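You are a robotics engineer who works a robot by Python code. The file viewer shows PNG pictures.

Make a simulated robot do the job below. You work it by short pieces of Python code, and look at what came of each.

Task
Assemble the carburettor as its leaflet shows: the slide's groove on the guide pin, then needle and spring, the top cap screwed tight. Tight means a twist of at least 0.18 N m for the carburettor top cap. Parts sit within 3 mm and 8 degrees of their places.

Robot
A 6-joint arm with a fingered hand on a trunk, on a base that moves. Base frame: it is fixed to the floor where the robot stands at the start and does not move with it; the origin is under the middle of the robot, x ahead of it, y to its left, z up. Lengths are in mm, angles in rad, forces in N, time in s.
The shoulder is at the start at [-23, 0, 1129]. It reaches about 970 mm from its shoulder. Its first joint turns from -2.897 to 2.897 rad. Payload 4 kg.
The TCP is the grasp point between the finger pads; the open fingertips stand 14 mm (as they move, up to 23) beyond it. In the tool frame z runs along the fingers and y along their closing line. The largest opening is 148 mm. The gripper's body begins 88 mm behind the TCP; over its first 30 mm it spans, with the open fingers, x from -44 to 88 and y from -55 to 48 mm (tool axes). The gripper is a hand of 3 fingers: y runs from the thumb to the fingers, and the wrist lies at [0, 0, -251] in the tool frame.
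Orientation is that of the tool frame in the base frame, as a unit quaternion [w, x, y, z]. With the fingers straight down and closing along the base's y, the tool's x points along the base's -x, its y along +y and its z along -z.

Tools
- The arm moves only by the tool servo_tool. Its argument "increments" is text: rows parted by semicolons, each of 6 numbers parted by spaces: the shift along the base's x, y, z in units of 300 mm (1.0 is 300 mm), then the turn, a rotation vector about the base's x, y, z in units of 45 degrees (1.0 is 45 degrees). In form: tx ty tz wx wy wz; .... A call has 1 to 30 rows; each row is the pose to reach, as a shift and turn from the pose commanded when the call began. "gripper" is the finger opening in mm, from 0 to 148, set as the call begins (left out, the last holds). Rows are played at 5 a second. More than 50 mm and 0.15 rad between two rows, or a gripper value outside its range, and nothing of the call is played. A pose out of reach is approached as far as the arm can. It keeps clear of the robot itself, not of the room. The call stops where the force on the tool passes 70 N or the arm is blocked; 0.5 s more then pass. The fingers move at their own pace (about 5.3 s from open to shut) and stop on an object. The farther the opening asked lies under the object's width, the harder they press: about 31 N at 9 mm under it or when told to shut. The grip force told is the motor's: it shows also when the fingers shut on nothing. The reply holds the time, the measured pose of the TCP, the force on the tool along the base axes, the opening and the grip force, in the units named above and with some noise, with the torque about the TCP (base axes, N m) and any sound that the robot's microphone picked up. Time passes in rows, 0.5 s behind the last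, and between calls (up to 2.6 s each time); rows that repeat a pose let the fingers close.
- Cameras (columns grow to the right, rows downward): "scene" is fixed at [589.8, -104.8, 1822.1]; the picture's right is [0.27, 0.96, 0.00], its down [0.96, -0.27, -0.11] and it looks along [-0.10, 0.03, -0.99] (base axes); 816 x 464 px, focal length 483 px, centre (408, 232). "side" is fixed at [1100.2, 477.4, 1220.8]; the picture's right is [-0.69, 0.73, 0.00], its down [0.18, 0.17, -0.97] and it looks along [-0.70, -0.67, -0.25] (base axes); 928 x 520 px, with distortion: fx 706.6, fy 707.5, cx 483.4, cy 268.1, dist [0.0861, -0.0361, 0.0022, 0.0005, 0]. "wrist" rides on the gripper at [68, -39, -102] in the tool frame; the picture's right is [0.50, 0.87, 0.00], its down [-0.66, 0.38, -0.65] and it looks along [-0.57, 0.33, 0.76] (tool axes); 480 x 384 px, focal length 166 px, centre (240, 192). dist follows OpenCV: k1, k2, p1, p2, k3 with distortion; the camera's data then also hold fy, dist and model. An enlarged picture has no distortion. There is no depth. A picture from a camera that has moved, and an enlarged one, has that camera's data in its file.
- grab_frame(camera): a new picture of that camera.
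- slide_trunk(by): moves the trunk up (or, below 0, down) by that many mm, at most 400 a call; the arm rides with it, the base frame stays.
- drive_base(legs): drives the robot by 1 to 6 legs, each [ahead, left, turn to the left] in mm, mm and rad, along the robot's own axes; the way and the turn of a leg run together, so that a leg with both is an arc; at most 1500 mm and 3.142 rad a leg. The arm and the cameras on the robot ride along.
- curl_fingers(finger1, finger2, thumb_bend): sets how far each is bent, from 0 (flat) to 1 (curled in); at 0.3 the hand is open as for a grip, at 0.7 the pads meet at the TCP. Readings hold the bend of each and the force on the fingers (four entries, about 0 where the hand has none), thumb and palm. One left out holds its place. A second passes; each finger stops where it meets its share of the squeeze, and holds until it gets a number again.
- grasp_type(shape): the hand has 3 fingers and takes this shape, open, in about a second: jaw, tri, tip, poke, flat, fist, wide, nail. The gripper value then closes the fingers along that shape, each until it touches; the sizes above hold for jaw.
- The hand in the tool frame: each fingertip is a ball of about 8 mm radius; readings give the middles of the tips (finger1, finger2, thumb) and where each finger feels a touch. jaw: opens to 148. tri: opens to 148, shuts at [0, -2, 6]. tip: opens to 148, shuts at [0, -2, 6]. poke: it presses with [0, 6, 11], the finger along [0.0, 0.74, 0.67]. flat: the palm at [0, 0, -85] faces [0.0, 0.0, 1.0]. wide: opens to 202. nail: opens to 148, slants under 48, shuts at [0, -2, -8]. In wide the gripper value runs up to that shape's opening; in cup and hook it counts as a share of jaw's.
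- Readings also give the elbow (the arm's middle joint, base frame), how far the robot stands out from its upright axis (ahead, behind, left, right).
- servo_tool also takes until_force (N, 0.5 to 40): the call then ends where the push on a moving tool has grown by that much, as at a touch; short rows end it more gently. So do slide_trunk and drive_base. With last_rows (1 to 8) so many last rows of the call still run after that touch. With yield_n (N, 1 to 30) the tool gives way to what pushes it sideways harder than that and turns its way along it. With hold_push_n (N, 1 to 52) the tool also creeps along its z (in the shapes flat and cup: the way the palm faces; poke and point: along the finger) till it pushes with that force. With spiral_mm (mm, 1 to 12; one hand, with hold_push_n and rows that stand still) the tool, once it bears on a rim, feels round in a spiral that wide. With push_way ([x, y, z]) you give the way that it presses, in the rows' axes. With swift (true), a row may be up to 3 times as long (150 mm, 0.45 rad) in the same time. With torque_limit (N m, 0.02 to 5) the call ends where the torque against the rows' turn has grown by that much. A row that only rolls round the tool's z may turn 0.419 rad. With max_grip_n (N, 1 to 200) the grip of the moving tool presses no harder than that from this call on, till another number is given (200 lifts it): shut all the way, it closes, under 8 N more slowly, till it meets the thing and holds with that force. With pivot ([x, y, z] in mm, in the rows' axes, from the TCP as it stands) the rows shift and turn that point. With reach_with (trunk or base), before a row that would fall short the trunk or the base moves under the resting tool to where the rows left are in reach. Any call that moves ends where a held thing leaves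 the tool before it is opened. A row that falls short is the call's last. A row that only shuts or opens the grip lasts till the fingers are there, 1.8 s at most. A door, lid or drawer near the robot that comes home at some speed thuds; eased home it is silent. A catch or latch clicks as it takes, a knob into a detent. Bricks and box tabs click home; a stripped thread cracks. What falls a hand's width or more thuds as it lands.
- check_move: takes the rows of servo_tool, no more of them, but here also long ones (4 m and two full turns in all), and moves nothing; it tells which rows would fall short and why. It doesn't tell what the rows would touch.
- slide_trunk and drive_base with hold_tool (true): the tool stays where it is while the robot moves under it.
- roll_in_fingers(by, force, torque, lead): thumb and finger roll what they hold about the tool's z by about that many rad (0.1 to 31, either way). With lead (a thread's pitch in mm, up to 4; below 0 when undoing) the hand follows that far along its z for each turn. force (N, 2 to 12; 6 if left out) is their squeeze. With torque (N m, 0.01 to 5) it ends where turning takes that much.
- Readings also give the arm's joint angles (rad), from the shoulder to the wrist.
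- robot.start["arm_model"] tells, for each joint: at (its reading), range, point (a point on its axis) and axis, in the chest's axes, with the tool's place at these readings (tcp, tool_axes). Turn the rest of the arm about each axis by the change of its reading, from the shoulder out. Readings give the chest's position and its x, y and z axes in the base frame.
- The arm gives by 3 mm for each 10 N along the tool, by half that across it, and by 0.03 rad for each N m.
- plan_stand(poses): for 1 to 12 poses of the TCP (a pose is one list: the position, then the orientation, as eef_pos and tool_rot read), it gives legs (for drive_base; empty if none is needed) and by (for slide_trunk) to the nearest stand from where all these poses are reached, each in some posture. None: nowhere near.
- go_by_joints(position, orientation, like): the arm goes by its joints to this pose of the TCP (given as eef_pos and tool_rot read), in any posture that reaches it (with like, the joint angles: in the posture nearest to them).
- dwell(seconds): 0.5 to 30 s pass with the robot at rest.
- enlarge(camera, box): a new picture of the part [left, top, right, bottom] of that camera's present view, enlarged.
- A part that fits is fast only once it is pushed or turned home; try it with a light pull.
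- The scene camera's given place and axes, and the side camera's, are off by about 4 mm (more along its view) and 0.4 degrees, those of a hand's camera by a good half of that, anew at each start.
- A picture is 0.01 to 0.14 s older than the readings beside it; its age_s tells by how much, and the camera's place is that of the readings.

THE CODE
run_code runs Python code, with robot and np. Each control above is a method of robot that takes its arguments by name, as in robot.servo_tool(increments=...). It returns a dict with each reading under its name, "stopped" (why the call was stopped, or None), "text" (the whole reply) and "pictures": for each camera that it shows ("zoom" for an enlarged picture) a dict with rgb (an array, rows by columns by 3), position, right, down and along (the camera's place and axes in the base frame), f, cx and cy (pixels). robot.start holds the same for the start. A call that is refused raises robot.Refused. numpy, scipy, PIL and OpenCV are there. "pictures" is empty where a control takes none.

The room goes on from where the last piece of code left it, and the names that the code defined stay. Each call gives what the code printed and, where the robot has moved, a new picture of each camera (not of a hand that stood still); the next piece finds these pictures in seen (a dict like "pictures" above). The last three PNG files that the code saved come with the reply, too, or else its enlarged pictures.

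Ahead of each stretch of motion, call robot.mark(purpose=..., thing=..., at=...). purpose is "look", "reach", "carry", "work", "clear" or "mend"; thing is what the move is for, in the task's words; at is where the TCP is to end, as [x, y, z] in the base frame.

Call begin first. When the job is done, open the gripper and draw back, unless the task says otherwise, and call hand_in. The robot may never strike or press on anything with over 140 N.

Request:
begin()

```text
The code runs in /workdir/runs/start0.
time: 0.0
eef_pos: [312.2, 148.2, 1134.2]
tool_rot: [0.0, 0.0, 1.0, 0.0]
force: [0.4, 1.3, 0.2]
wrist_torque: [-0.02, 0.0, -0.02]
grip_width: 148.1
grip_force: 0.0
shape: jaw
bend: [0.3, 0.3, 0.3]
finger forces: [0.0, 0.1, 0.0, 0.0, 0.1, 0.0]
fingertips: [[71.3, 41.8, 5.9], [-71.3, 41.1, 6.4], [-0.1, -81.5, 5.2]]
joint angles: [-0.461, -0.113, 0.0, 2.021, -0.065, 1.119, -1.086]
elbow: [18.0, -4.9, 1502.2]
trunk travel left (down, up): [-278.0, 39.0]
robot x, y, heading: [-0.4, -0.1, 0.001]
stands out: [395.0, 275.0, 361.0, 260.0]
chest position: [-54.1, -0.0, 1132.6]
chest axes: [[0.9917, 0.0, -0.1285], [0.0, 1.0, 0.0], [0.1285, 0.0, 0.9917]]
at 0 s; pictures: scene, wrist, side
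```

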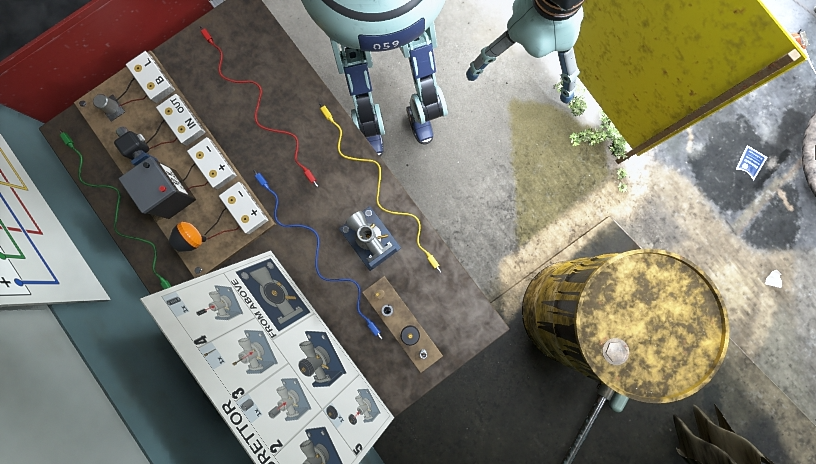

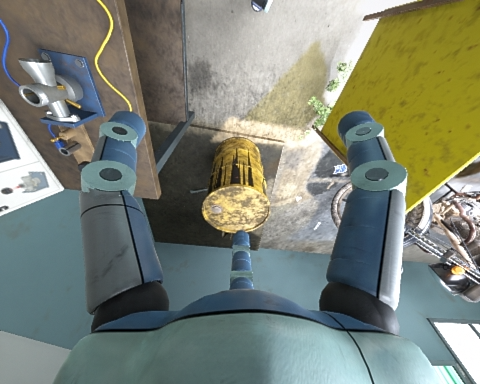

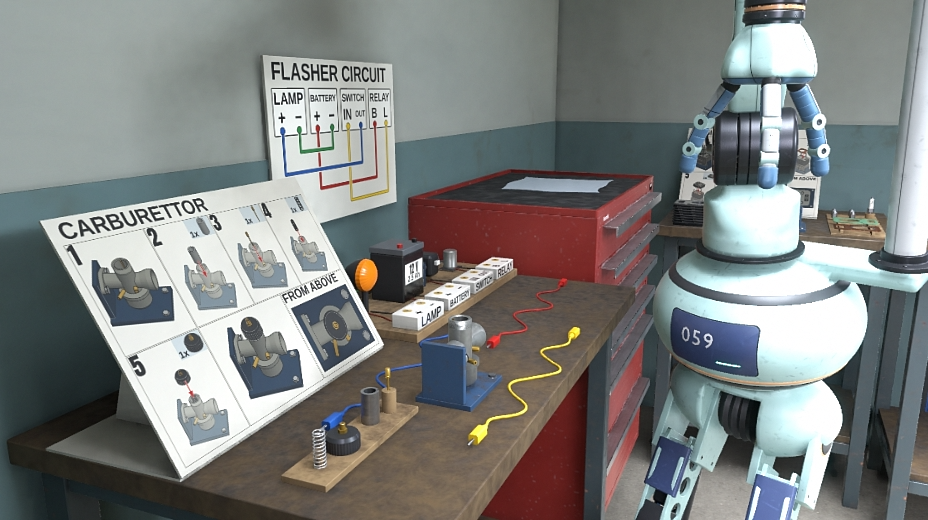

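```python
from PIL import Image
def save(p,name):
    Image.fromarray(np.asarray(p['rgb']).astype(np.uint8)).save(name)
def enl(cam,box,name):
    r=robot.enlarge(camera=cam,box=box)
    p=r['pictures']['zoom']
    save(p,name)
    print(name,p['rgb'].shape,{k:v for k,v in p.items() if k!='rgb'})
    return p
a=enl('side',[30,170,400,490],'a.png')
b=enl('side',[270,350,430,500],'b.png')
c=enl('side',[400,300,520,420],'c.png')
print(robot.start.keys()); print(robot.start['arm_model'])
```

```text
a.png (518, 928, 3) {'position': array([1100.2,  477.4, 1220.8]), 'right': array([-0.6876,  0.7261,  0.    ]), 'down': array([ 0.1792,  0.1697, -0.9691]), 'along': array([-0.7036, -0.6664, -0.2467]), 'f': 1155.5, 'cx': 782.9, 'cy': 159.9, 'age_s': 0.042}
b.png (518, 928, 3) {'position': array([1100.2,  477.4, 1220.8]), 'right': array([-0.6876,  0.7261,  0.    ]), 'down': array([ 0.1792,  0.1697, -0.9691]), 'along': array([-0.7036, -0.6664, -0.2467]), 'f': 2473.4, 'cx': 926.8, 'cy': -283.3, 'age_s': 0.042}
c.png (518, 928, 3) {'position': array([1100.2,  477.4, 1220.8]), 'right': array([-0.6876,  0.7261,  0.    ]), 'down': array([ 0.1792,  0.1697, -0.9691]), 'along': array([-0.7036, -0.6664, -0.2467]), 'f': 3075.0, 'cx': 565.6, 'cy': -138.4, 'age_s': 0.042}
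dict_keys(['stopped', 'text', 'time', 'eef_pos', 'tool_rot', 'force', 'wrist_torque', 'grip_width', 'grip_force', 'shape', 'bend', 'finger forces', 'fingertips', 'joint angles', 'elbow', 'trunk travel left (down, up)', 'robot x, y, heading', 'stands out', 'chest position', 'chest axes', 'pictures', 'arm_model'])
{'at': [-0.46077, -0.11292, 0.0, 2.02074, -0.0637, 1.11876, -1.08559], 'range': [[-2.86234, 2.86234], [-1.46608, 2.05949], [0.0, 0.0], [0.03491, 2.56563], [-2.86234, 2.86234], [-2.00713, 2.00713], [-3.00197, 3.00197]], 'point': [[30.0, 0.0, -167.5], [30.0, 0.0, 0.0], [18.7, -5.6, 111.6], [26.1, -1.9, 376.3], [130.8, 50.0, 375.6], [329.5, 148.6, 297.9], [338.5, 148.6, 228.5]], 'axis': [[0.0, 0.0, -1.0], [-0.4446, 0.8957, 0.0], [0.0, 0.0, 0.0], [-0.4446, 0.8957, 0.0], [0.8454, 0.4195, -0.3307], [-0.4625, 0.8846, -0.0601], [0.1288, 0.0, -0.9917]], 'slides': [False, False, False, False, False, False, False], 'tcp': [361.8, 148.6, 49.3], 'tool_axes': [[-0.9917, 0.0, -0.1288], [0.0, 1.0, 0.0], [0.1288, 0.0, -0.9917]]}
at 0 s; pictures: a.png, b.png, c.png
```

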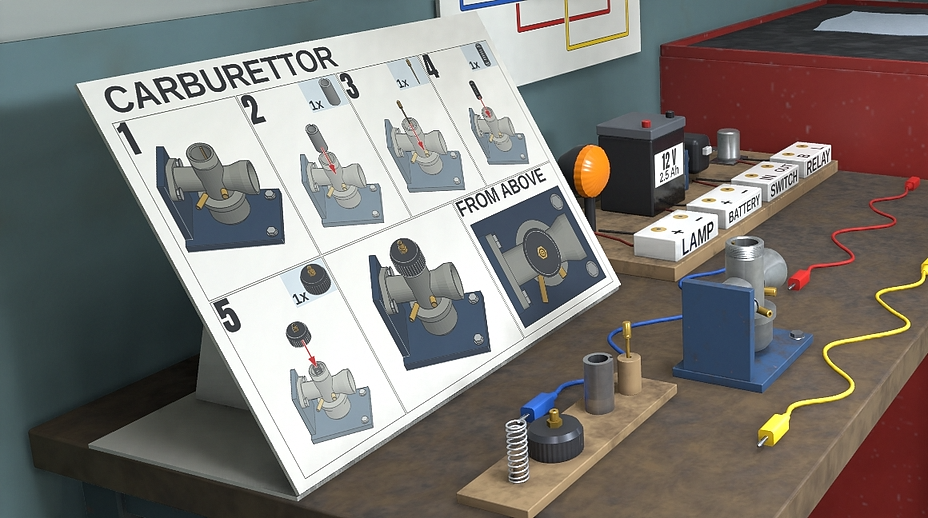

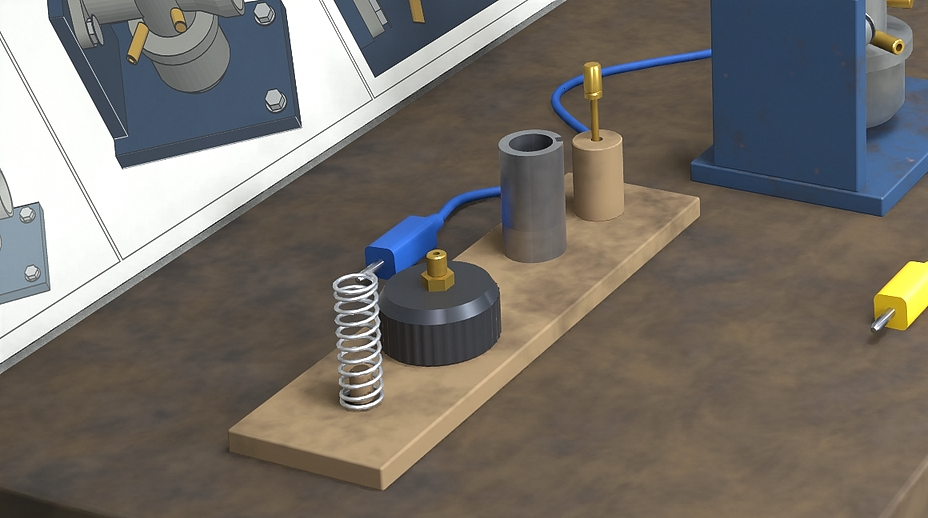

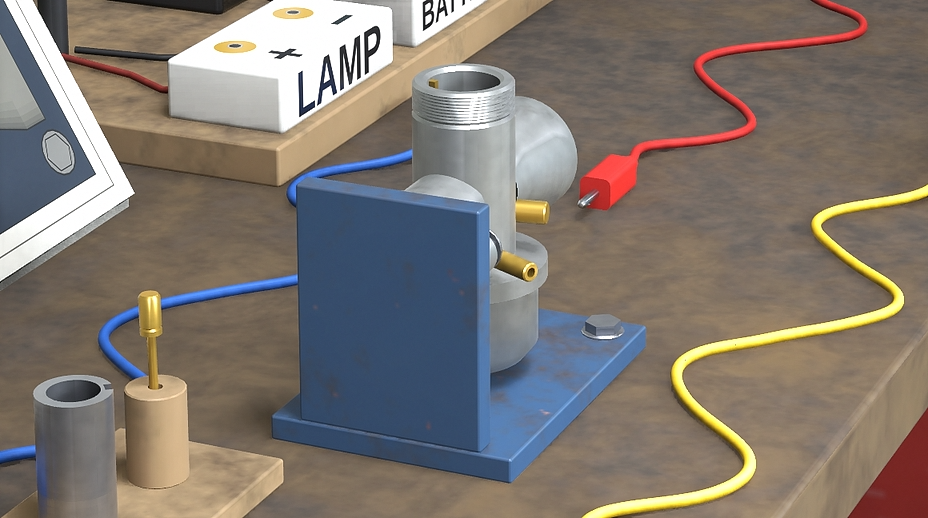

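```python
d=enl('side',[130,190,340,320],'a.png')
e=enl('scene',[330,200,410,275],'b.png')
f=enl('scene',[355,270,455,375],'c.png')
```

```text
a.png (518, 928, 3) {'position': array([1100.2,  477.4, 1220.8]), 'right': array([-0.6876,  0.7261,  0.    ]), 'down': array([ 0.1792,  0.1697, -0.9691]), 'along': array([-0.7036, -0.6664, -0.2467]), 'f': 2833.4, 'cx': 1446.2, 'cy': 311.7, 'age_s': 0.042}
b.png (464, 816, 3) {'position': array([ 589.8, -104.8, 1822.1]), 'right': array([0.2745, 0.9616, 0.    ]), 'down': array([ 0.9561, -0.2729, -0.1071]), 'along': array([-0.103 ,  0.0294, -0.9942]), 'f': 2985.9, 'cx': 643.1, 'cy': 198.0, 'age_s': 0.033}
c.png (464, 816, 3) {'position': array([ 589.8, -104.8, 1822.1]), 'right': array([0.2745, 0.9616, 0.    ]), 'down': array([ 0.9561, -0.2729, -0.1071]), 'along': array([-0.103 ,  0.0294, -0.9942]), 'f': 2132.8, 'cx': 421.3, 'cy': -167.9, 'age_s': 0.033}
at 0 s; pictures: a.png, b.png, c.png
```

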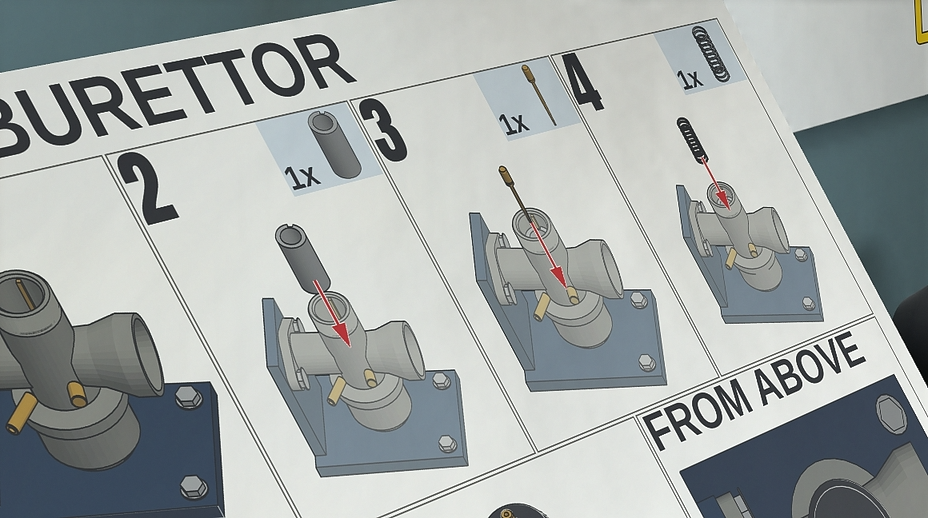

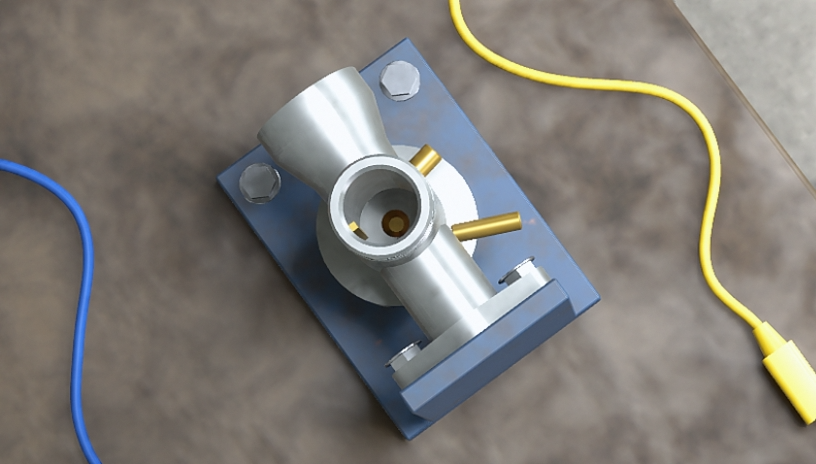

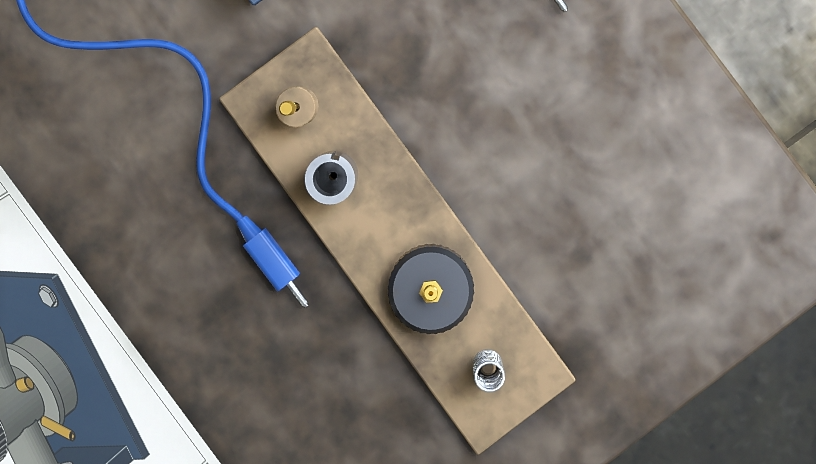

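```python
g=enl('scene',[345,215,390,250],'a.png')
h=enl('scene',[368,285,405,322],'b.png')
i_=enl('side',[345,360,410,432],'c.png')
```

```text
a.png (464, 816, 3) {'position': array([ 589.8, -104.8, 1822.1]), 'right': array([0.2745, 0.9616, 0.    ]), 'down': array([ 0.9561, -0.2729, -0.1071]), 'along': array([-0.103 ,  0.0294, -0.9942]), 'f': 6398.5, 'cx': 944.9, 'cy': 225.4, 'age_s': 0.033}
b.png (464, 816, 3) {'position': array([ 589.8, -104.8, 1822.1]), 'right': array([0.2745, 0.9616, 0.    ]), 'down': array([ 0.9561, -0.2729, -0.1071]), 'along': array([-0.103 ,  0.0294, -0.9942]), 'f': 6052.6, 'cx': 677.6, 'cy': -664.6, 'age_s': 0.033}
c.png (518, 928, 3) {'position': array([1100.2,  477.4, 1220.8]), 'right': array([-0.6876,  0.7261,  0.    ]), 'down': array([ 0.1792,  0.1697, -0.9691]), 'along': array([-0.7036, -0.6664, -0.2467]), 'f': 5135.7, 'cx': 1229.5, 'cy': -663.1, 'age_s': 0.042}
at 0 s; pictures: a.png, b.png, c.png
```

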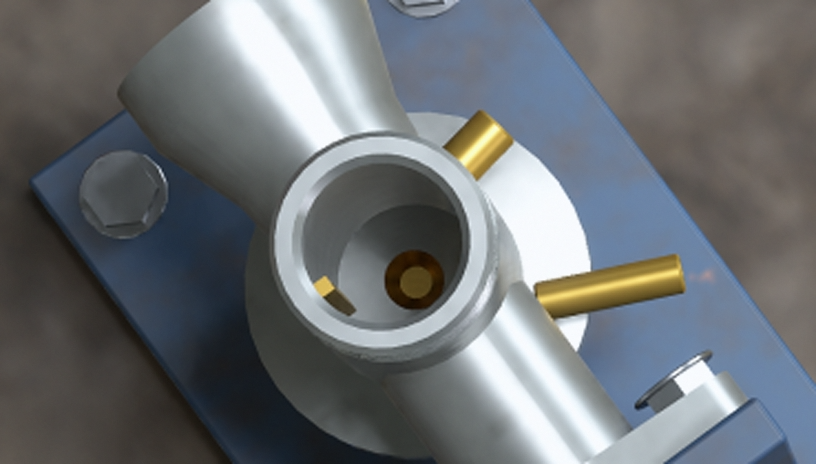

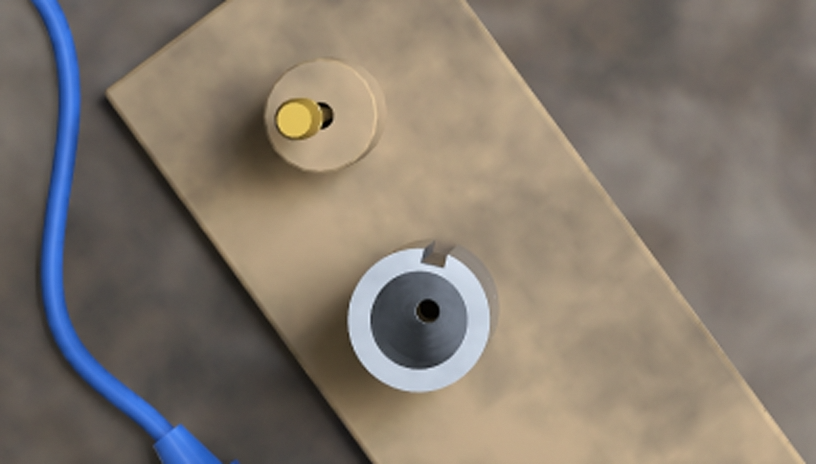

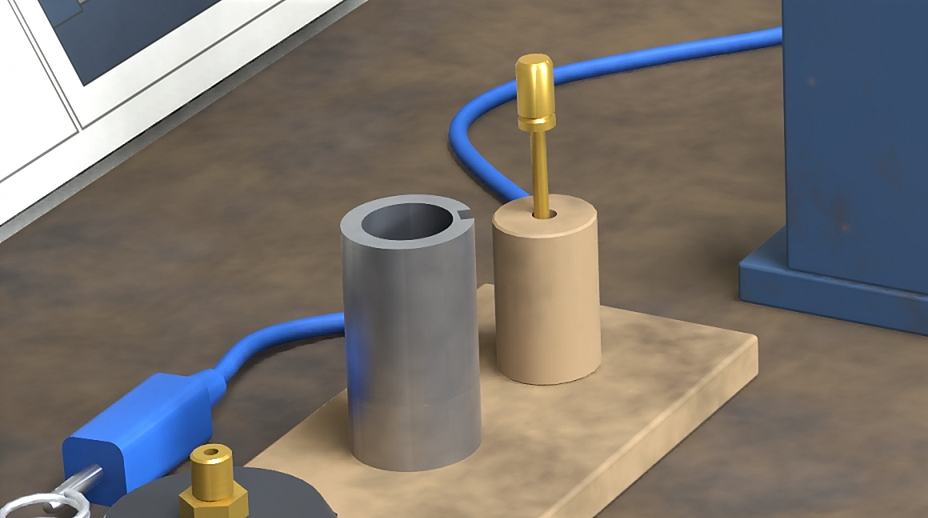

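```python
j=enl('side',[435,305,495,365],'a.png')
k=enl('side',[300,415,375,480],'b.png')
l=enl('scene',[395,320,440,365],'c.png')
```

```text
a.png (518, 928, 3) {'position': array([1100.2,  477.4, 1220.8]), 'right': array([-0.6876,  0.7261,  0.    ]), 'down': array([ 0.1792,  0.1697, -0.9691]), 'along': array([-0.7036, -0.6664, -0.2467]), 'f': 6137.2, 'cx': 623.8, 'cy': -319.9, 'age_s': 0.042}
b.png (518, 928, 3) {'position': array([1100.2,  477.4, 1220.8]), 'right': array([-0.6876,  0.7261,  0.    ]), 'down': array([ 0.1792,  0.1697, -0.9691]), 'along': array([-0.7036, -0.6664, -0.2467]), 'f': 5710.7, 'cx': 1631.8, 'cy': -1173.0, 'age_s': 0.042}
c.png (464, 816, 3) {'position': array([ 589.8, -104.8, 1822.1]), 'right': array([0.2745, 0.9616, 0.    ]), 'down': array([ 0.9561, -0.2729, -0.1071]), 'along': array([-0.103 ,  0.0294, -0.9942]), 'f': 4976.6, 'cx': 310.0, 'cy': -907.4, 'age_s': 0.033}
at 0 s; pictures: a.png, b.png, c.png
```

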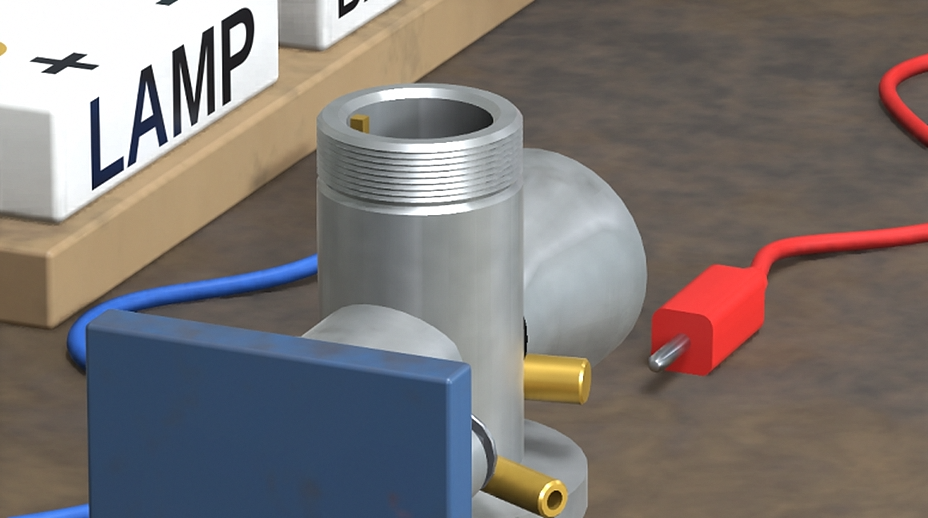

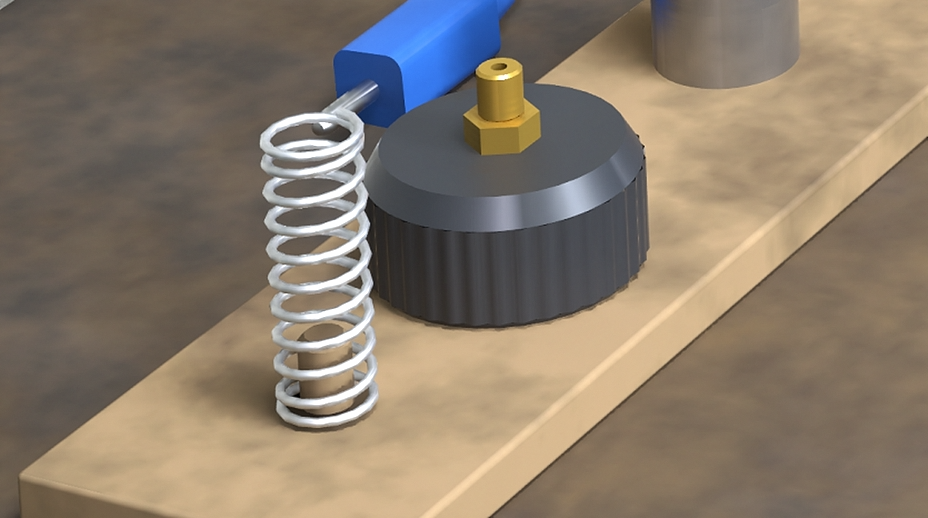

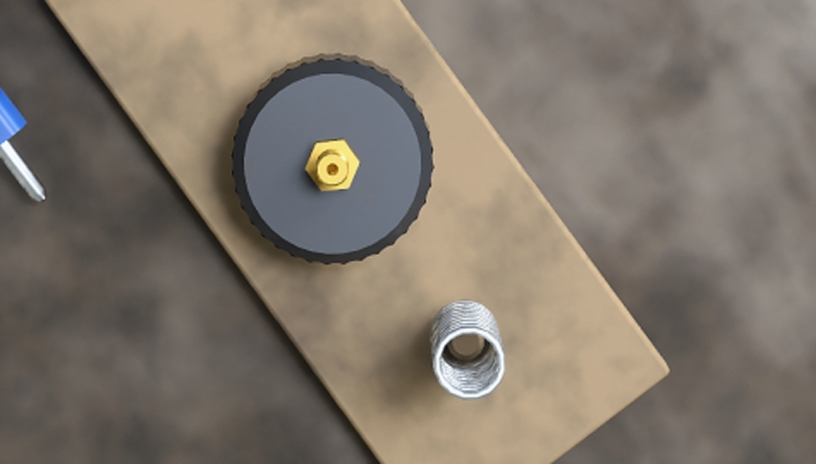

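```python
np.set_printoptions(precision=2,suppress=True,linewidth=150)
def ray(p,u,v):
    d=np.array(p['along'])+np.array(p['right'])*(u-p['cx'])/p['f']+np.array(p['down'])*(v-p['cy'])/p.get('fy',p['f'])
    return np.array(p['position'],float),d/np.linalg.norm(d)
def tri(*obs):
    A=np.zeros((3,3));B=np.zeros(3);rs=[]
    for p,u,v in obs:
        o,d=ray(p,u,v);M=np.eye(3)-np.outer(d,d);A+=M;B+=M@o;rs.append((o,M))
    X=np.linalg.solve(A,B)
    return X,[M@(X-o) for o,M in rs][0]
def atz(p,u,v,z):
    o,d=ray(p,u,v);return o+d*(z-o[2])/d[2]
def proj(p,X):
    d=np.asarray(X)-np.array(p['position']);z=d@np.array(p['along'])
    return np.stack([p['cx']+p['f']*(d@np.array(p['right']))/z,p['cy']+p.get('fy',p['f'])*(d@np.array(p['down']))/z],-1)
F={'bore':[(g,381,241),(j,420,116)],
'pin':[(g,324,286),(j,359,118)],
'slide top':[(h,419,320),(i_,407.5,221.5)],
'groove':[(h,435,257),(i_,466,214)],
'needle top':[(h,294,119),(i_,534,60)],
'holder top':[(h,321,115),(i_,544.5,215)],
'cap top':[(l,332.5,169.5),(k,499,67)],
'spring top':[(l,468.5,363),(k,311.5,136)],
'tray c1':[(f,575,379),(b,382,471)],
'tray c2':[(f,478,454),(b,229,432)],
'tray c3':[(f,318,28),(b,700,198)],
'base c':[(e,600,298),(c,512,461)],
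'base c2':[(e,406,39),(c,646,326)],
}
for n,o in F.items(): print(n,*tri(*o))
```

```text
bore [ 477.34 -155.22  926.6 ] [-0.02  0.02  0.  ]
pin [ 481.07 -164.71  925.01] [-0.03  0.03  0.  ]
slide top [ 627.45 -156.92  872.88] [-0.63  0.5  -0.05]
groove [ 618.98 -152.03  872.96] [-0.48  0.39 -0.03]
needle top [ 592.45 -166.36  888.1 ] [-0.49  0.4  -0.03]
holder top [ 593.17 -163.97  860.78] [-0.42  0.35 -0.02]
cap top [ 688.02 -128.01  863.52] [-0.83  0.63 -0.1 ]
spring top [ 727.89 -113.01  873.37] [-1.02  0.74 -0.16]
tray c1 [745.67 -76.42 833.62] [-0.8   0.59 -0.11]
tray c2 [ 764.99 -127.68  833.76] [-1.23  0.84 -0.24]
tray c3 [ 561.38 -146.07  833.3 ] [-0.38  0.33 -0.  ]
base c [515.31 -98.3  832.69] [-0.18  0.17  0.01]
base c2 [ 413.81 -137.22  832.3 ] [-0.05  0.05  0.01]
at 0 s; pictures: none, as the robot has not moved
```

```python
from scipy.spatial.transform import Rotation as Rot
R0=Rot.from_quat([0,1,0,0])
def Ry(deg): return Rot.from_euler('z',deg,degrees=True)*R0
def q_of(R):
    x,y,z,w=R.as_quat();return [float(w),float(x),float(y),float(z)]
def R_of(q): return Rot.from_quat([q[1],q[2],q[3],q[0]])
poses=[[627,-157,862]+q_of(Ry(-80)),[627,-157,985]+q_of(Ry(-60)),[477,-155,985]+q_of(Ry(61)),[477,-155,935]+q_of(Ry(61)),
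[592,-166,885]+q_of(Ry(50)),[728,-113,870]+q_of(Ry(50)),[728,-113,930]+q_of(Ry(50)),[688,-128,850]+q_of(Ry(50)),[477,-155,935]+q_of(Ry(-250))]
r=robot.plan_stand(poses=poses);print(r['text'])
for P in [[627,-157,862],[688,-128,850],[728,-113,870],[728,-113,930]]:
    dP=(np.array(P)-np.array(robot.start['eef_pos']))/300
    print(P,robot.check_move(increments='%f %f %f 0 0 0'%tuple(dP))['text'])
S=robot.start['pictures']['scene'];SD=robot.start['pictures']['side']
print('table edge',atz(S,508,330,826),atz(S,262,0,826))
print('leaflet low',atz(S,271,251,830),atz(S,393,416,830))
print('leaflet top',tri((S,141,298),(a,478,13)))
for z in range(926,860,-4): print(z,proj(g,[477.34,-155.22,z]))
for z in range(873,830,-4): print(z,proj(h,np.r_[atz(h,419,320,872.9)[:2],z]))
m=enl('side',[660,10,860,210],'a.png')
n=enl('scene',[450,0,610,120],'b.png')
o=enl('wrist',[0,30,140,170],'c.png')
```

```text
legs: [[300.0, 75.0, 0.0]]
by: 0.0
[627, -157, 862] every row is in reach
fingertips at the last pose, as now bent (base frame): [[556.0, -116.0, 857.0], [698.0, -116.0, 857.0], [627.0, -239.0, 857.0]]
[688, -128, 850] every row is in reach
fingertips at the last pose, as now bent (base frame): [[617.0, -87.0, 845.0], [759.0, -87.0, 845.0], [688.0, -210.0, 845.0]]
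[728, -113, 870] would fall short: row 1 (row 1: the arm is stretched; short by 43.0 mm and 0.0 rad; no clear posture reaches the last pose from here; it does with the base 100.0 mm ahead and 0.0 to the left; it does with the tool turned by [0.0, -0.524, 0.0] rad about the base axes; with reach_with the robot looks for a place from which the rows are in reach)
fingertips at the last pose, as now bent (base frame): [[657.0, -72.0, 865.0], [799.0, -72.0, 865.0], [728.0, -195.0, 865.0]]
[728, -113, 930] would fall short: row 1 (row 1: the arm is stretched; short by 44.0 mm and 0.0 rad; no clear posture reaches the last pose from here; it does with the base 100.0 mm ahead and 0.0 to the left; it does with the tool turned by [0.0, -0.524, 0.0] rad about the base axes; with reach_with the robot looks for a place from which the rows are in reach)
fingertips at the last pose, as now bent (base frame): [[657.0, -72.0, 925.0], [799.0, -72.0, 925.0], [728.0, -195.0, 925.0]]
table edge [734.94  65.05 826.  ] [ -92.43 -242.5   826.  ]
leaflet low [ 447.42 -357.51  830.  ] [ 832.3 -205.   830. ]
leaflet top (array([ 497.59, -498.57, 1084.23]), array([-1.47,  0.96, -0.33]))
926 [381.36 241.09]
922 [383.84 244.05]
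918 [386.3  246.98]
914 [388.73 249.89]
910 [391.14 252.77]
906 [393.53 255.63]
902 [395.9  258.46]
898 [398.25 261.27]
894 [400.58 264.06]
890 [402.9  266.82]
886 [405.19 269.56]
882 [407.46 272.28]
878 [409.71 274.97]
874 [411.94 277.64]
870 [414.16 280.29]
866 [416.36 282.91]
862 [418.54 285.52]
873 [418.95 320.06]
869 [420.05 318.65]
865 [421.13 317.26]
861 [422.2  315.88]
857 [423.27 314.51]
853 [424.32 313.15]
849 [425.37 311.81]
845 [426.41 310.47]
841 [427.44 309.15]
837 [428.46 307.83]
833 [429.47 306.53]
a.png (518, 928, 3) {'position': array([1100.2,  477.4, 1220.8]), 'right': array([-0.69,  0.73,  0.  ]), 'down': array([ 0.18,  0.17, -0.97]), 'along': array([-0.7 , -0.67, -0.25]), 'f': 1855.8, 'cx': -248.7, 'cy': 668.5, 'age_s': 0.042}
b.png (464, 816, 3) {'position': array([ 589.8, -104.8, 1822.1]), 'right': array([0.27, 0.96, 0.  ]), 'down': array([ 0.96, -0.27, -0.11]), 'along': array([-0.1 ,  0.03, -0.99]), 'f': 1866.2, 'cx': -63.7, 'cy': 897.1, 'age_s': 0.033}
c.png (384, 480, 3) {'position': array([ 244.3,  108.9, 1236. ]), 'right': array([-0.5 ,  0.87, -0.  ]), 'down': array([0.66, 0.38, 0.65]), 'along': array([ 0.57,  0.33, -0.76]), 'f': 456.0, 'cx': 658.3, 'cy': 444.3, 'age_s': 0.025}
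at 0 s; pictures: scene, wrist, side, a.png, b.png, c.png
```

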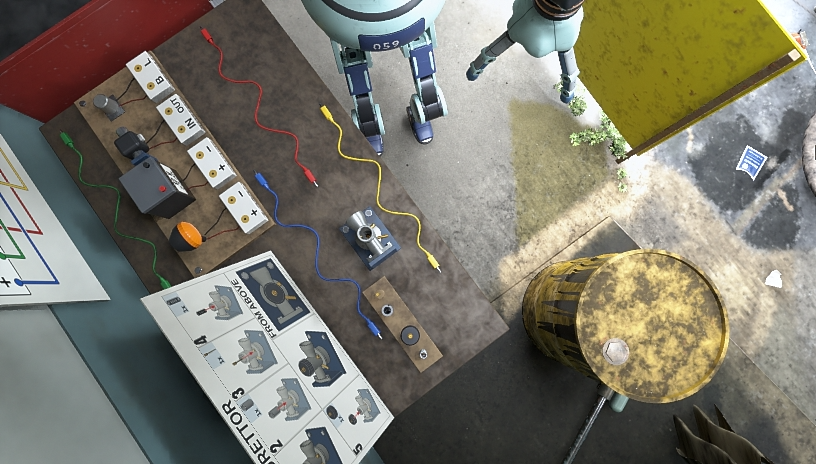

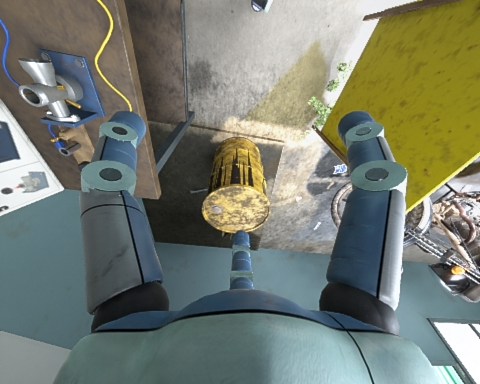

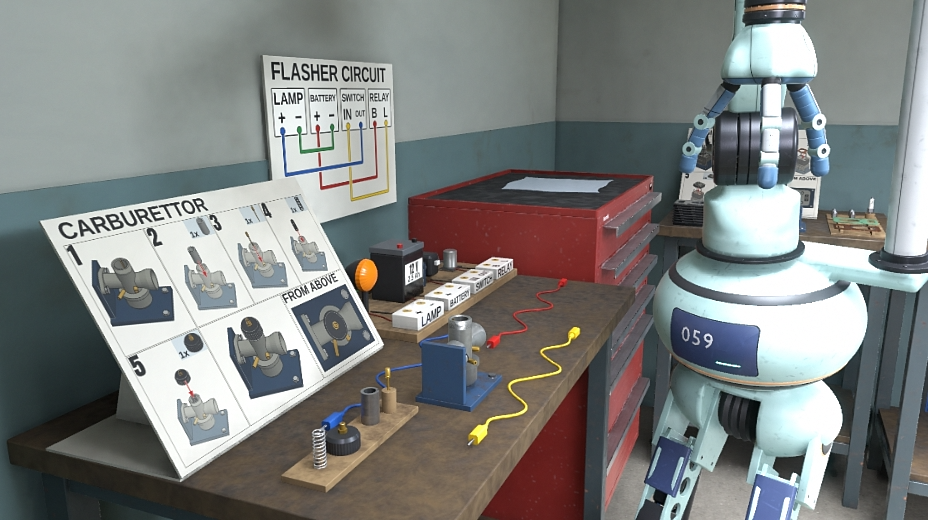

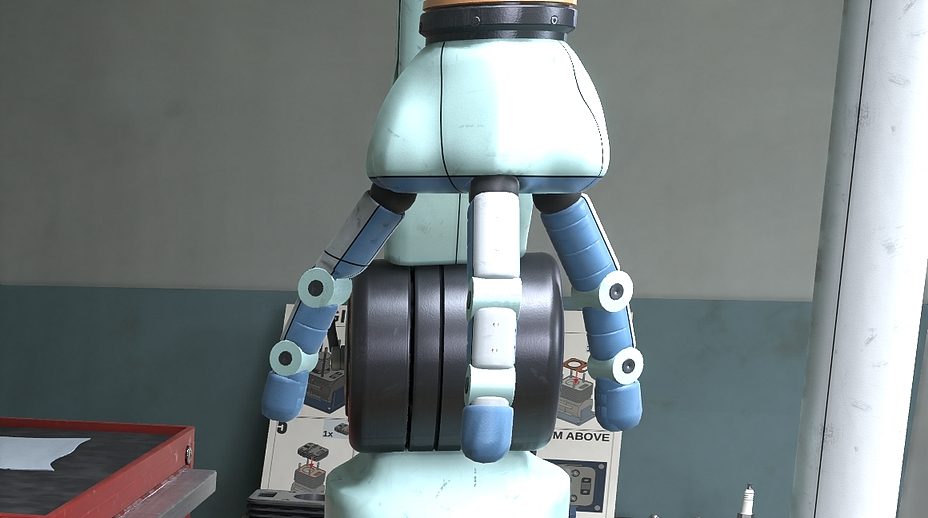

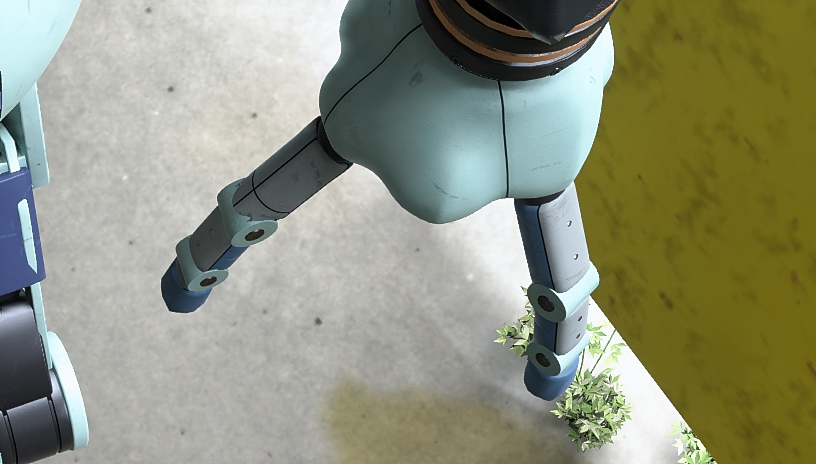

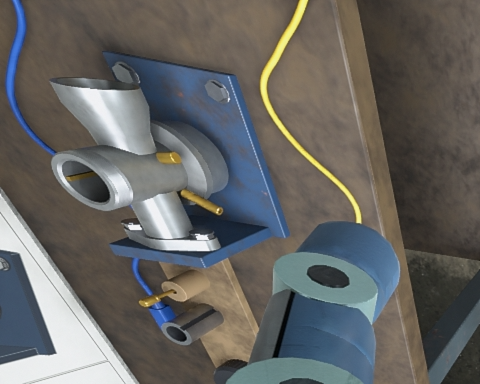

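```python
st=robot.start
def tips_base(r):
    return np.array(r['eef_pos'])+R_of(r['tool_rot']).apply(np.array(r['fingertips']))
T=tips_base(st);print(T,proj(m,T),proj(n,T))
print(proj(o,[477.34,-155.22,926.6]),proj(o,[627.45,-156.92,872.88]))
robot.mark(purpose='reach',thing='slide',at=[627,-157,873])
r=robot.drive_base(legs=[[130,52,0]]);print(r['text']);last=r
```

```text
[[ 240.9  190.  1128.3]
 [ 383.5  189.3 1127.8]
 [ 312.3   66.7 1129. ]] [[617.34 412.17]
 [483.12 443.5 ]
 [282.6  402.52]] [[413.3   33.79]
 [522.4  370.69]
 [165.45 282.81]]
[ 95.24 200.16] [182.99 346.1 ]
time: 1.7
eef_pos: [442.1, 201.6, 1133.9]
tool_rot: [0.0, 0.0, 1.0, 0.0]
force: [-0.9, 0.0, -0.1]
wrist_torque: [0.02, 0.02, 0.0]
grip_width: 148.1
grip_force: 0.1
shape: jaw
bend: [0.3, 0.3, 0.3]
finger forces: [0.1, 0.0, 0.0, 0.0, 0.1, 0.0]
fingertips: [[71.3, 41.8, 5.9], [-71.3, 41.1, 6.4], [-0.1, -81.5, 5.2]]
joint angles: [-0.461, -0.113, 0.0, 2.021, -0.065, 1.119, -1.086]
elbow: [153.2, 52.1, 1501.8]
trunk travel left (down, up): [-278.0, 38.0]
robot x, y, heading: [130.7, 52.0, 0.0]
stands out: [396.0, 275.0, 361.0, 260.0]
chest position: [77.1, 52.1, 1134.2]
chest axes: [[0.9916, -0.0002, -0.1292], [0.0001, 1.0, -0.0003], [0.1292, 0.0002, 0.9916]]
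at 2 s; pictures: scene, wrist, side
```

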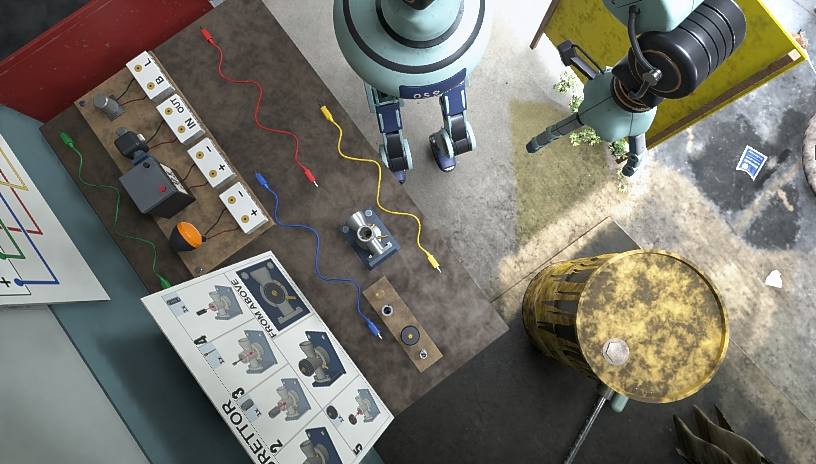

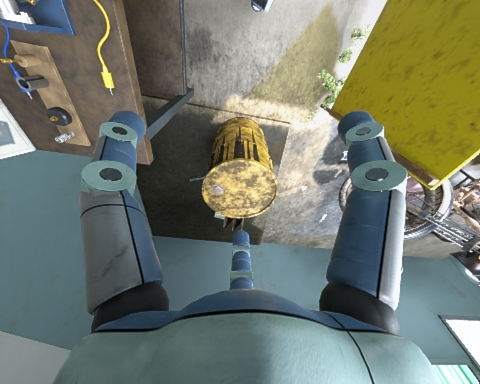

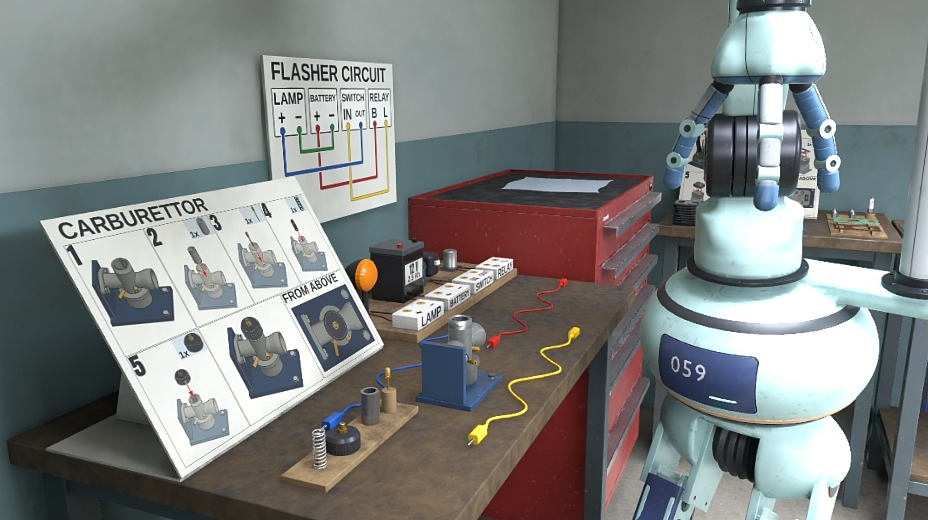

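```python
m2=robot.enlarge(camera='side',box=[650,100,860,220])['pictures']['zoom'];st2=last
o2=robot.enlarge(camera='wrist',box=[0,50,100,150])['pictures']['zoom']
cmd={'p':np.array(last['eef_pos'],float),'yaw':0.0}
def yaw_of(r):
    R=R_of(r['tool_rot'])*R0.inv()
    return R.as_euler('ZYX',degrees=True)
def show(r):
    print('t',r['time'],'stopped',r['stopped'],'pos',r['eef_pos'],'ypr',yaw_of(r),'F',r['force'],'T',r['wrist_torque'],'w',r['grip_width'],'gf',r['grip_force'])
    print('  tips',r['fingertips'],'ff',r['finger forces'],'q',r['joint angles'])
def rows_txt(pl):
    return '; '.join('%.6f %.6f %.6f 0 0 %.6f'%(*((np.array(p[:3])-cmd['p'])/300),(p[3]-cmd['yaw'])/45) for p in pl)
def play(pl,**kw):
    global last
    r=robot.servo_tool(increments=rows_txt(pl),**kw)
    last=r
    if r['stopped'] is None and not any(k in kw for k in('hold_push_n','yield_n')):
        cmd['p']=np.array(pl[-1][:3],float);cmd['yaw']=float(pl[-1][3])
    else:
        cmd['p']=np.array(r['eef_pos'],float)
        y=yaw_of(r)[0];ref=(cmd['yaw']+pl[-1][3])/2
        cmd['yaw']=y+360*round((ref-y)/360)
    show(r);return r
def here(): return np.r_[cmd['p'],cmd['yaw']]
def bez(ctrl,n):
    from math import comb
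    C=np.array([here()]+[np.array(c,float) for c in ctrl]);k=len(C)-1
    out=[]
    for i in range(1,n+1):
        s=i/n;s=0.35*s+0.65*(3*s*s-2*s**3)
        out.append(sum(comb(k,j)*s**j*(1-s)**(k-j)*C[j] for j in range(k+1)))
    out=np.array(out);d=np.diff(np.vstack([here(),out]),axis=0)
    print('max step',np.linalg.norm(d[:,:3],axis=1).max(),np.radians(abs(d[:,3]).max()))
    return out
pl=bez([[620,-157,1060,-30],[620,-157,922,-30]],20)
print(robot.check_move(increments=rows_txt(pl))['text'])
robot.mark(purpose='reach',thing='slide',at=[620,-157,873])
r=play(pl,gripper=42)
w1=enl('wrist',[170,80,310,220],'a.png');s1=enl('side',[320,310,440,430],'b.png');st3=r
```

```text
max step 36.66666104338735 0.046180610328957095
every row is in reach
fingertips at the last pose, as now bent (base frame): [[578.0, -87.0, 918.0], [701.0, -158.0, 918.0], [578.0, -229.0, 918.0]]
t 5.9 stopped None pos [620.4, -158.2, 923.4] ypr [-29.8    0.28   0.16] F [-0.6, 0.7, 0.5] T [-0.02, 0.01, -0.01] w 41.4 gf 0.1
  tips [[24.8, 14.2, 6.1], [-24.8, 13.7, 6.3], [0.9, -28.9, 5.9]] ff [0.0, 0.0, 0.0, 0.0, 0.1, 0.0] q [0.396, 0.611, 0.0, 1.593, 0.073, 0.822, -1.494]
a.png (384, 480, 3) {'position': array([ 542.2, -159.9, 1024.2]), 'right': array([-0.,  1.,  0.]), 'down': array([ 0.76, -0.  ,  0.65]), 'along': array([ 0.65,  0.  , -0.76]), 'f': 456.0, 'cx': 240.0, 'cy': 307.2, 'age_s': 0.049}
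b.png (518, 928, 3) {'position': array([1100.2,  477.4, 1220.8]), 'right': array([-0.69,  0.73,  0.  ]), 'down': array([ 0.18,  0.17, -0.97]), 'along': array([-0.7 , -0.67, -0.25]), 'f': 3072.9, 'cx': 911.4, 'cy': -180.7, 'age_s': 0.066}
at 6 s; pictures: scene, wrist, side, a.png, b.png
```

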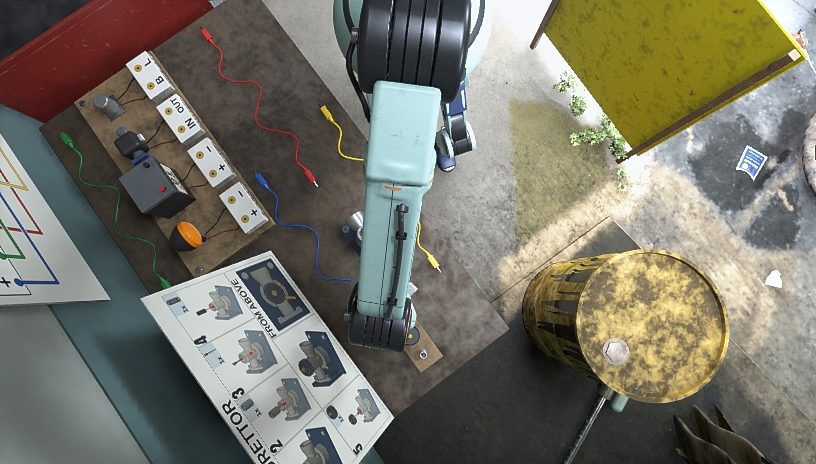

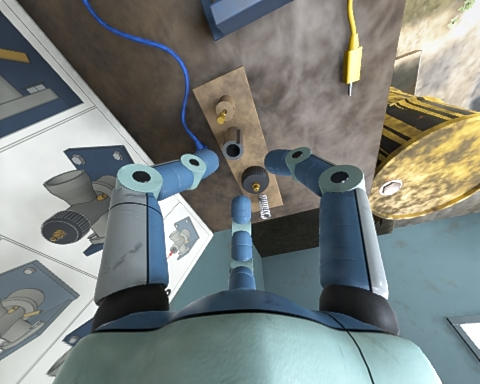

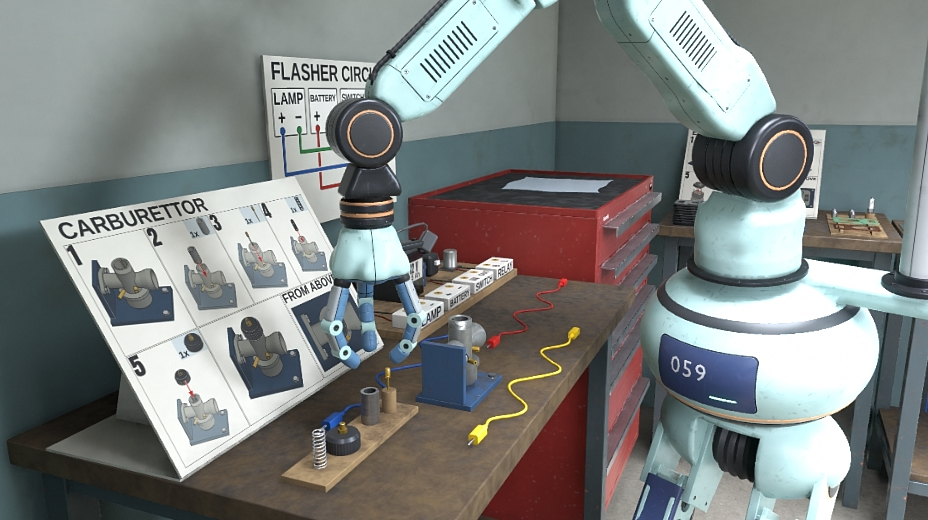

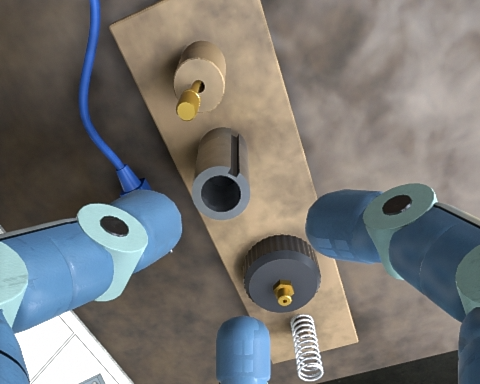

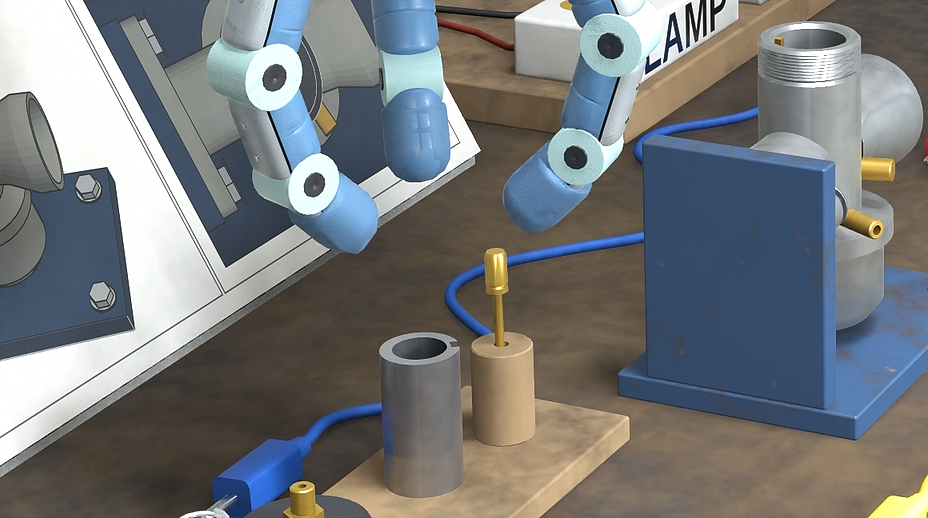

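```python
import cv2
def big(p,name,marks=(),circ=(),s=2,box=None):
    im=np.asarray(p['rgb']).astype(np.uint8)
    x0=y0=0
    if box: x0,y0,x1,y1=box;im=im[y0:y1,x0:x1]
    im=cv2.resize(im,None,fx=s,fy=s,interpolation=cv2.INTER_CUBIC)
    for u,v in marks: cv2.circle(im,(int(round((u-x0)*s*8)),int(round((v-y0)*s*8))),8,(255,0,0),-1,cv2.LINE_AA,3)
    for u,v,rr in circ: cv2.circle(im,(int(round((u-x0)*s*8)),int(round((v-y0)*s*8))),int(rr*s*8),(255,0,0),1,cv2.LINE_AA,3)
    Image.fromarray(im).save(name)
def sph(p,X,R=8,n=24):
    X=np.asarray(X,float);d=X-np.array(p['position']);d/=np.linalg.norm(d)
    e1=np.cross(d,[0.3,0.1,1]);e1/=np.linalg.norm(e1);e2=np.cross(d,e1)
    t=np.linspace(0,2*np.pi,n,endpoint=False)
    return list(proj(p,X+R*(np.outer(np.cos(t),e1)+np.outer(np.sin(t),e2))))+[proj(p,X)]
def Z(cam,box): return robot.enlarge(camera=cam,box=box)['pictures']['zoom']
rr=robot.enlarge(camera='wrist',box=[190,95,290,175]);print(rr.keys());w2=rr['pictures']['zoom']
T=tips_base(st3)
big(w1,'a.png',sum([sph(w1,t) for t in T],[]))
big(s1,'b.png',sum([sph(s1,t) for t in T],[]),box=(220,60,660,300))
big(w2,'c.png')
print({k:v for k,v in w2.items() if k!='rgb'})
print([repr(w2[k].tolist()) for k in('right','down','along')])
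```

```text
dict_keys(['stopped', 'text', '4.80 times; it has an f, cx and cy of its own', 'pictures'])
{'position': array([ 542.2, -159.9, 1024.2]), 'right': array([-0.,  1.,  0.]), 'down': array([ 0.76, -0.  ,  0.65]), 'along': array([ 0.65,  0.  , -0.76]), 'f': 798.0, 'cx': 240.0, 'cy': 465.6, 'age_s': 0.049}
['[-0.002, 1.0, 0.0048]', '[0.7582, -0.0016, 0.652]', '[0.652, 0.0049, -0.7582]']
at 6 s; pictures: a.png, b.png, c.png
```

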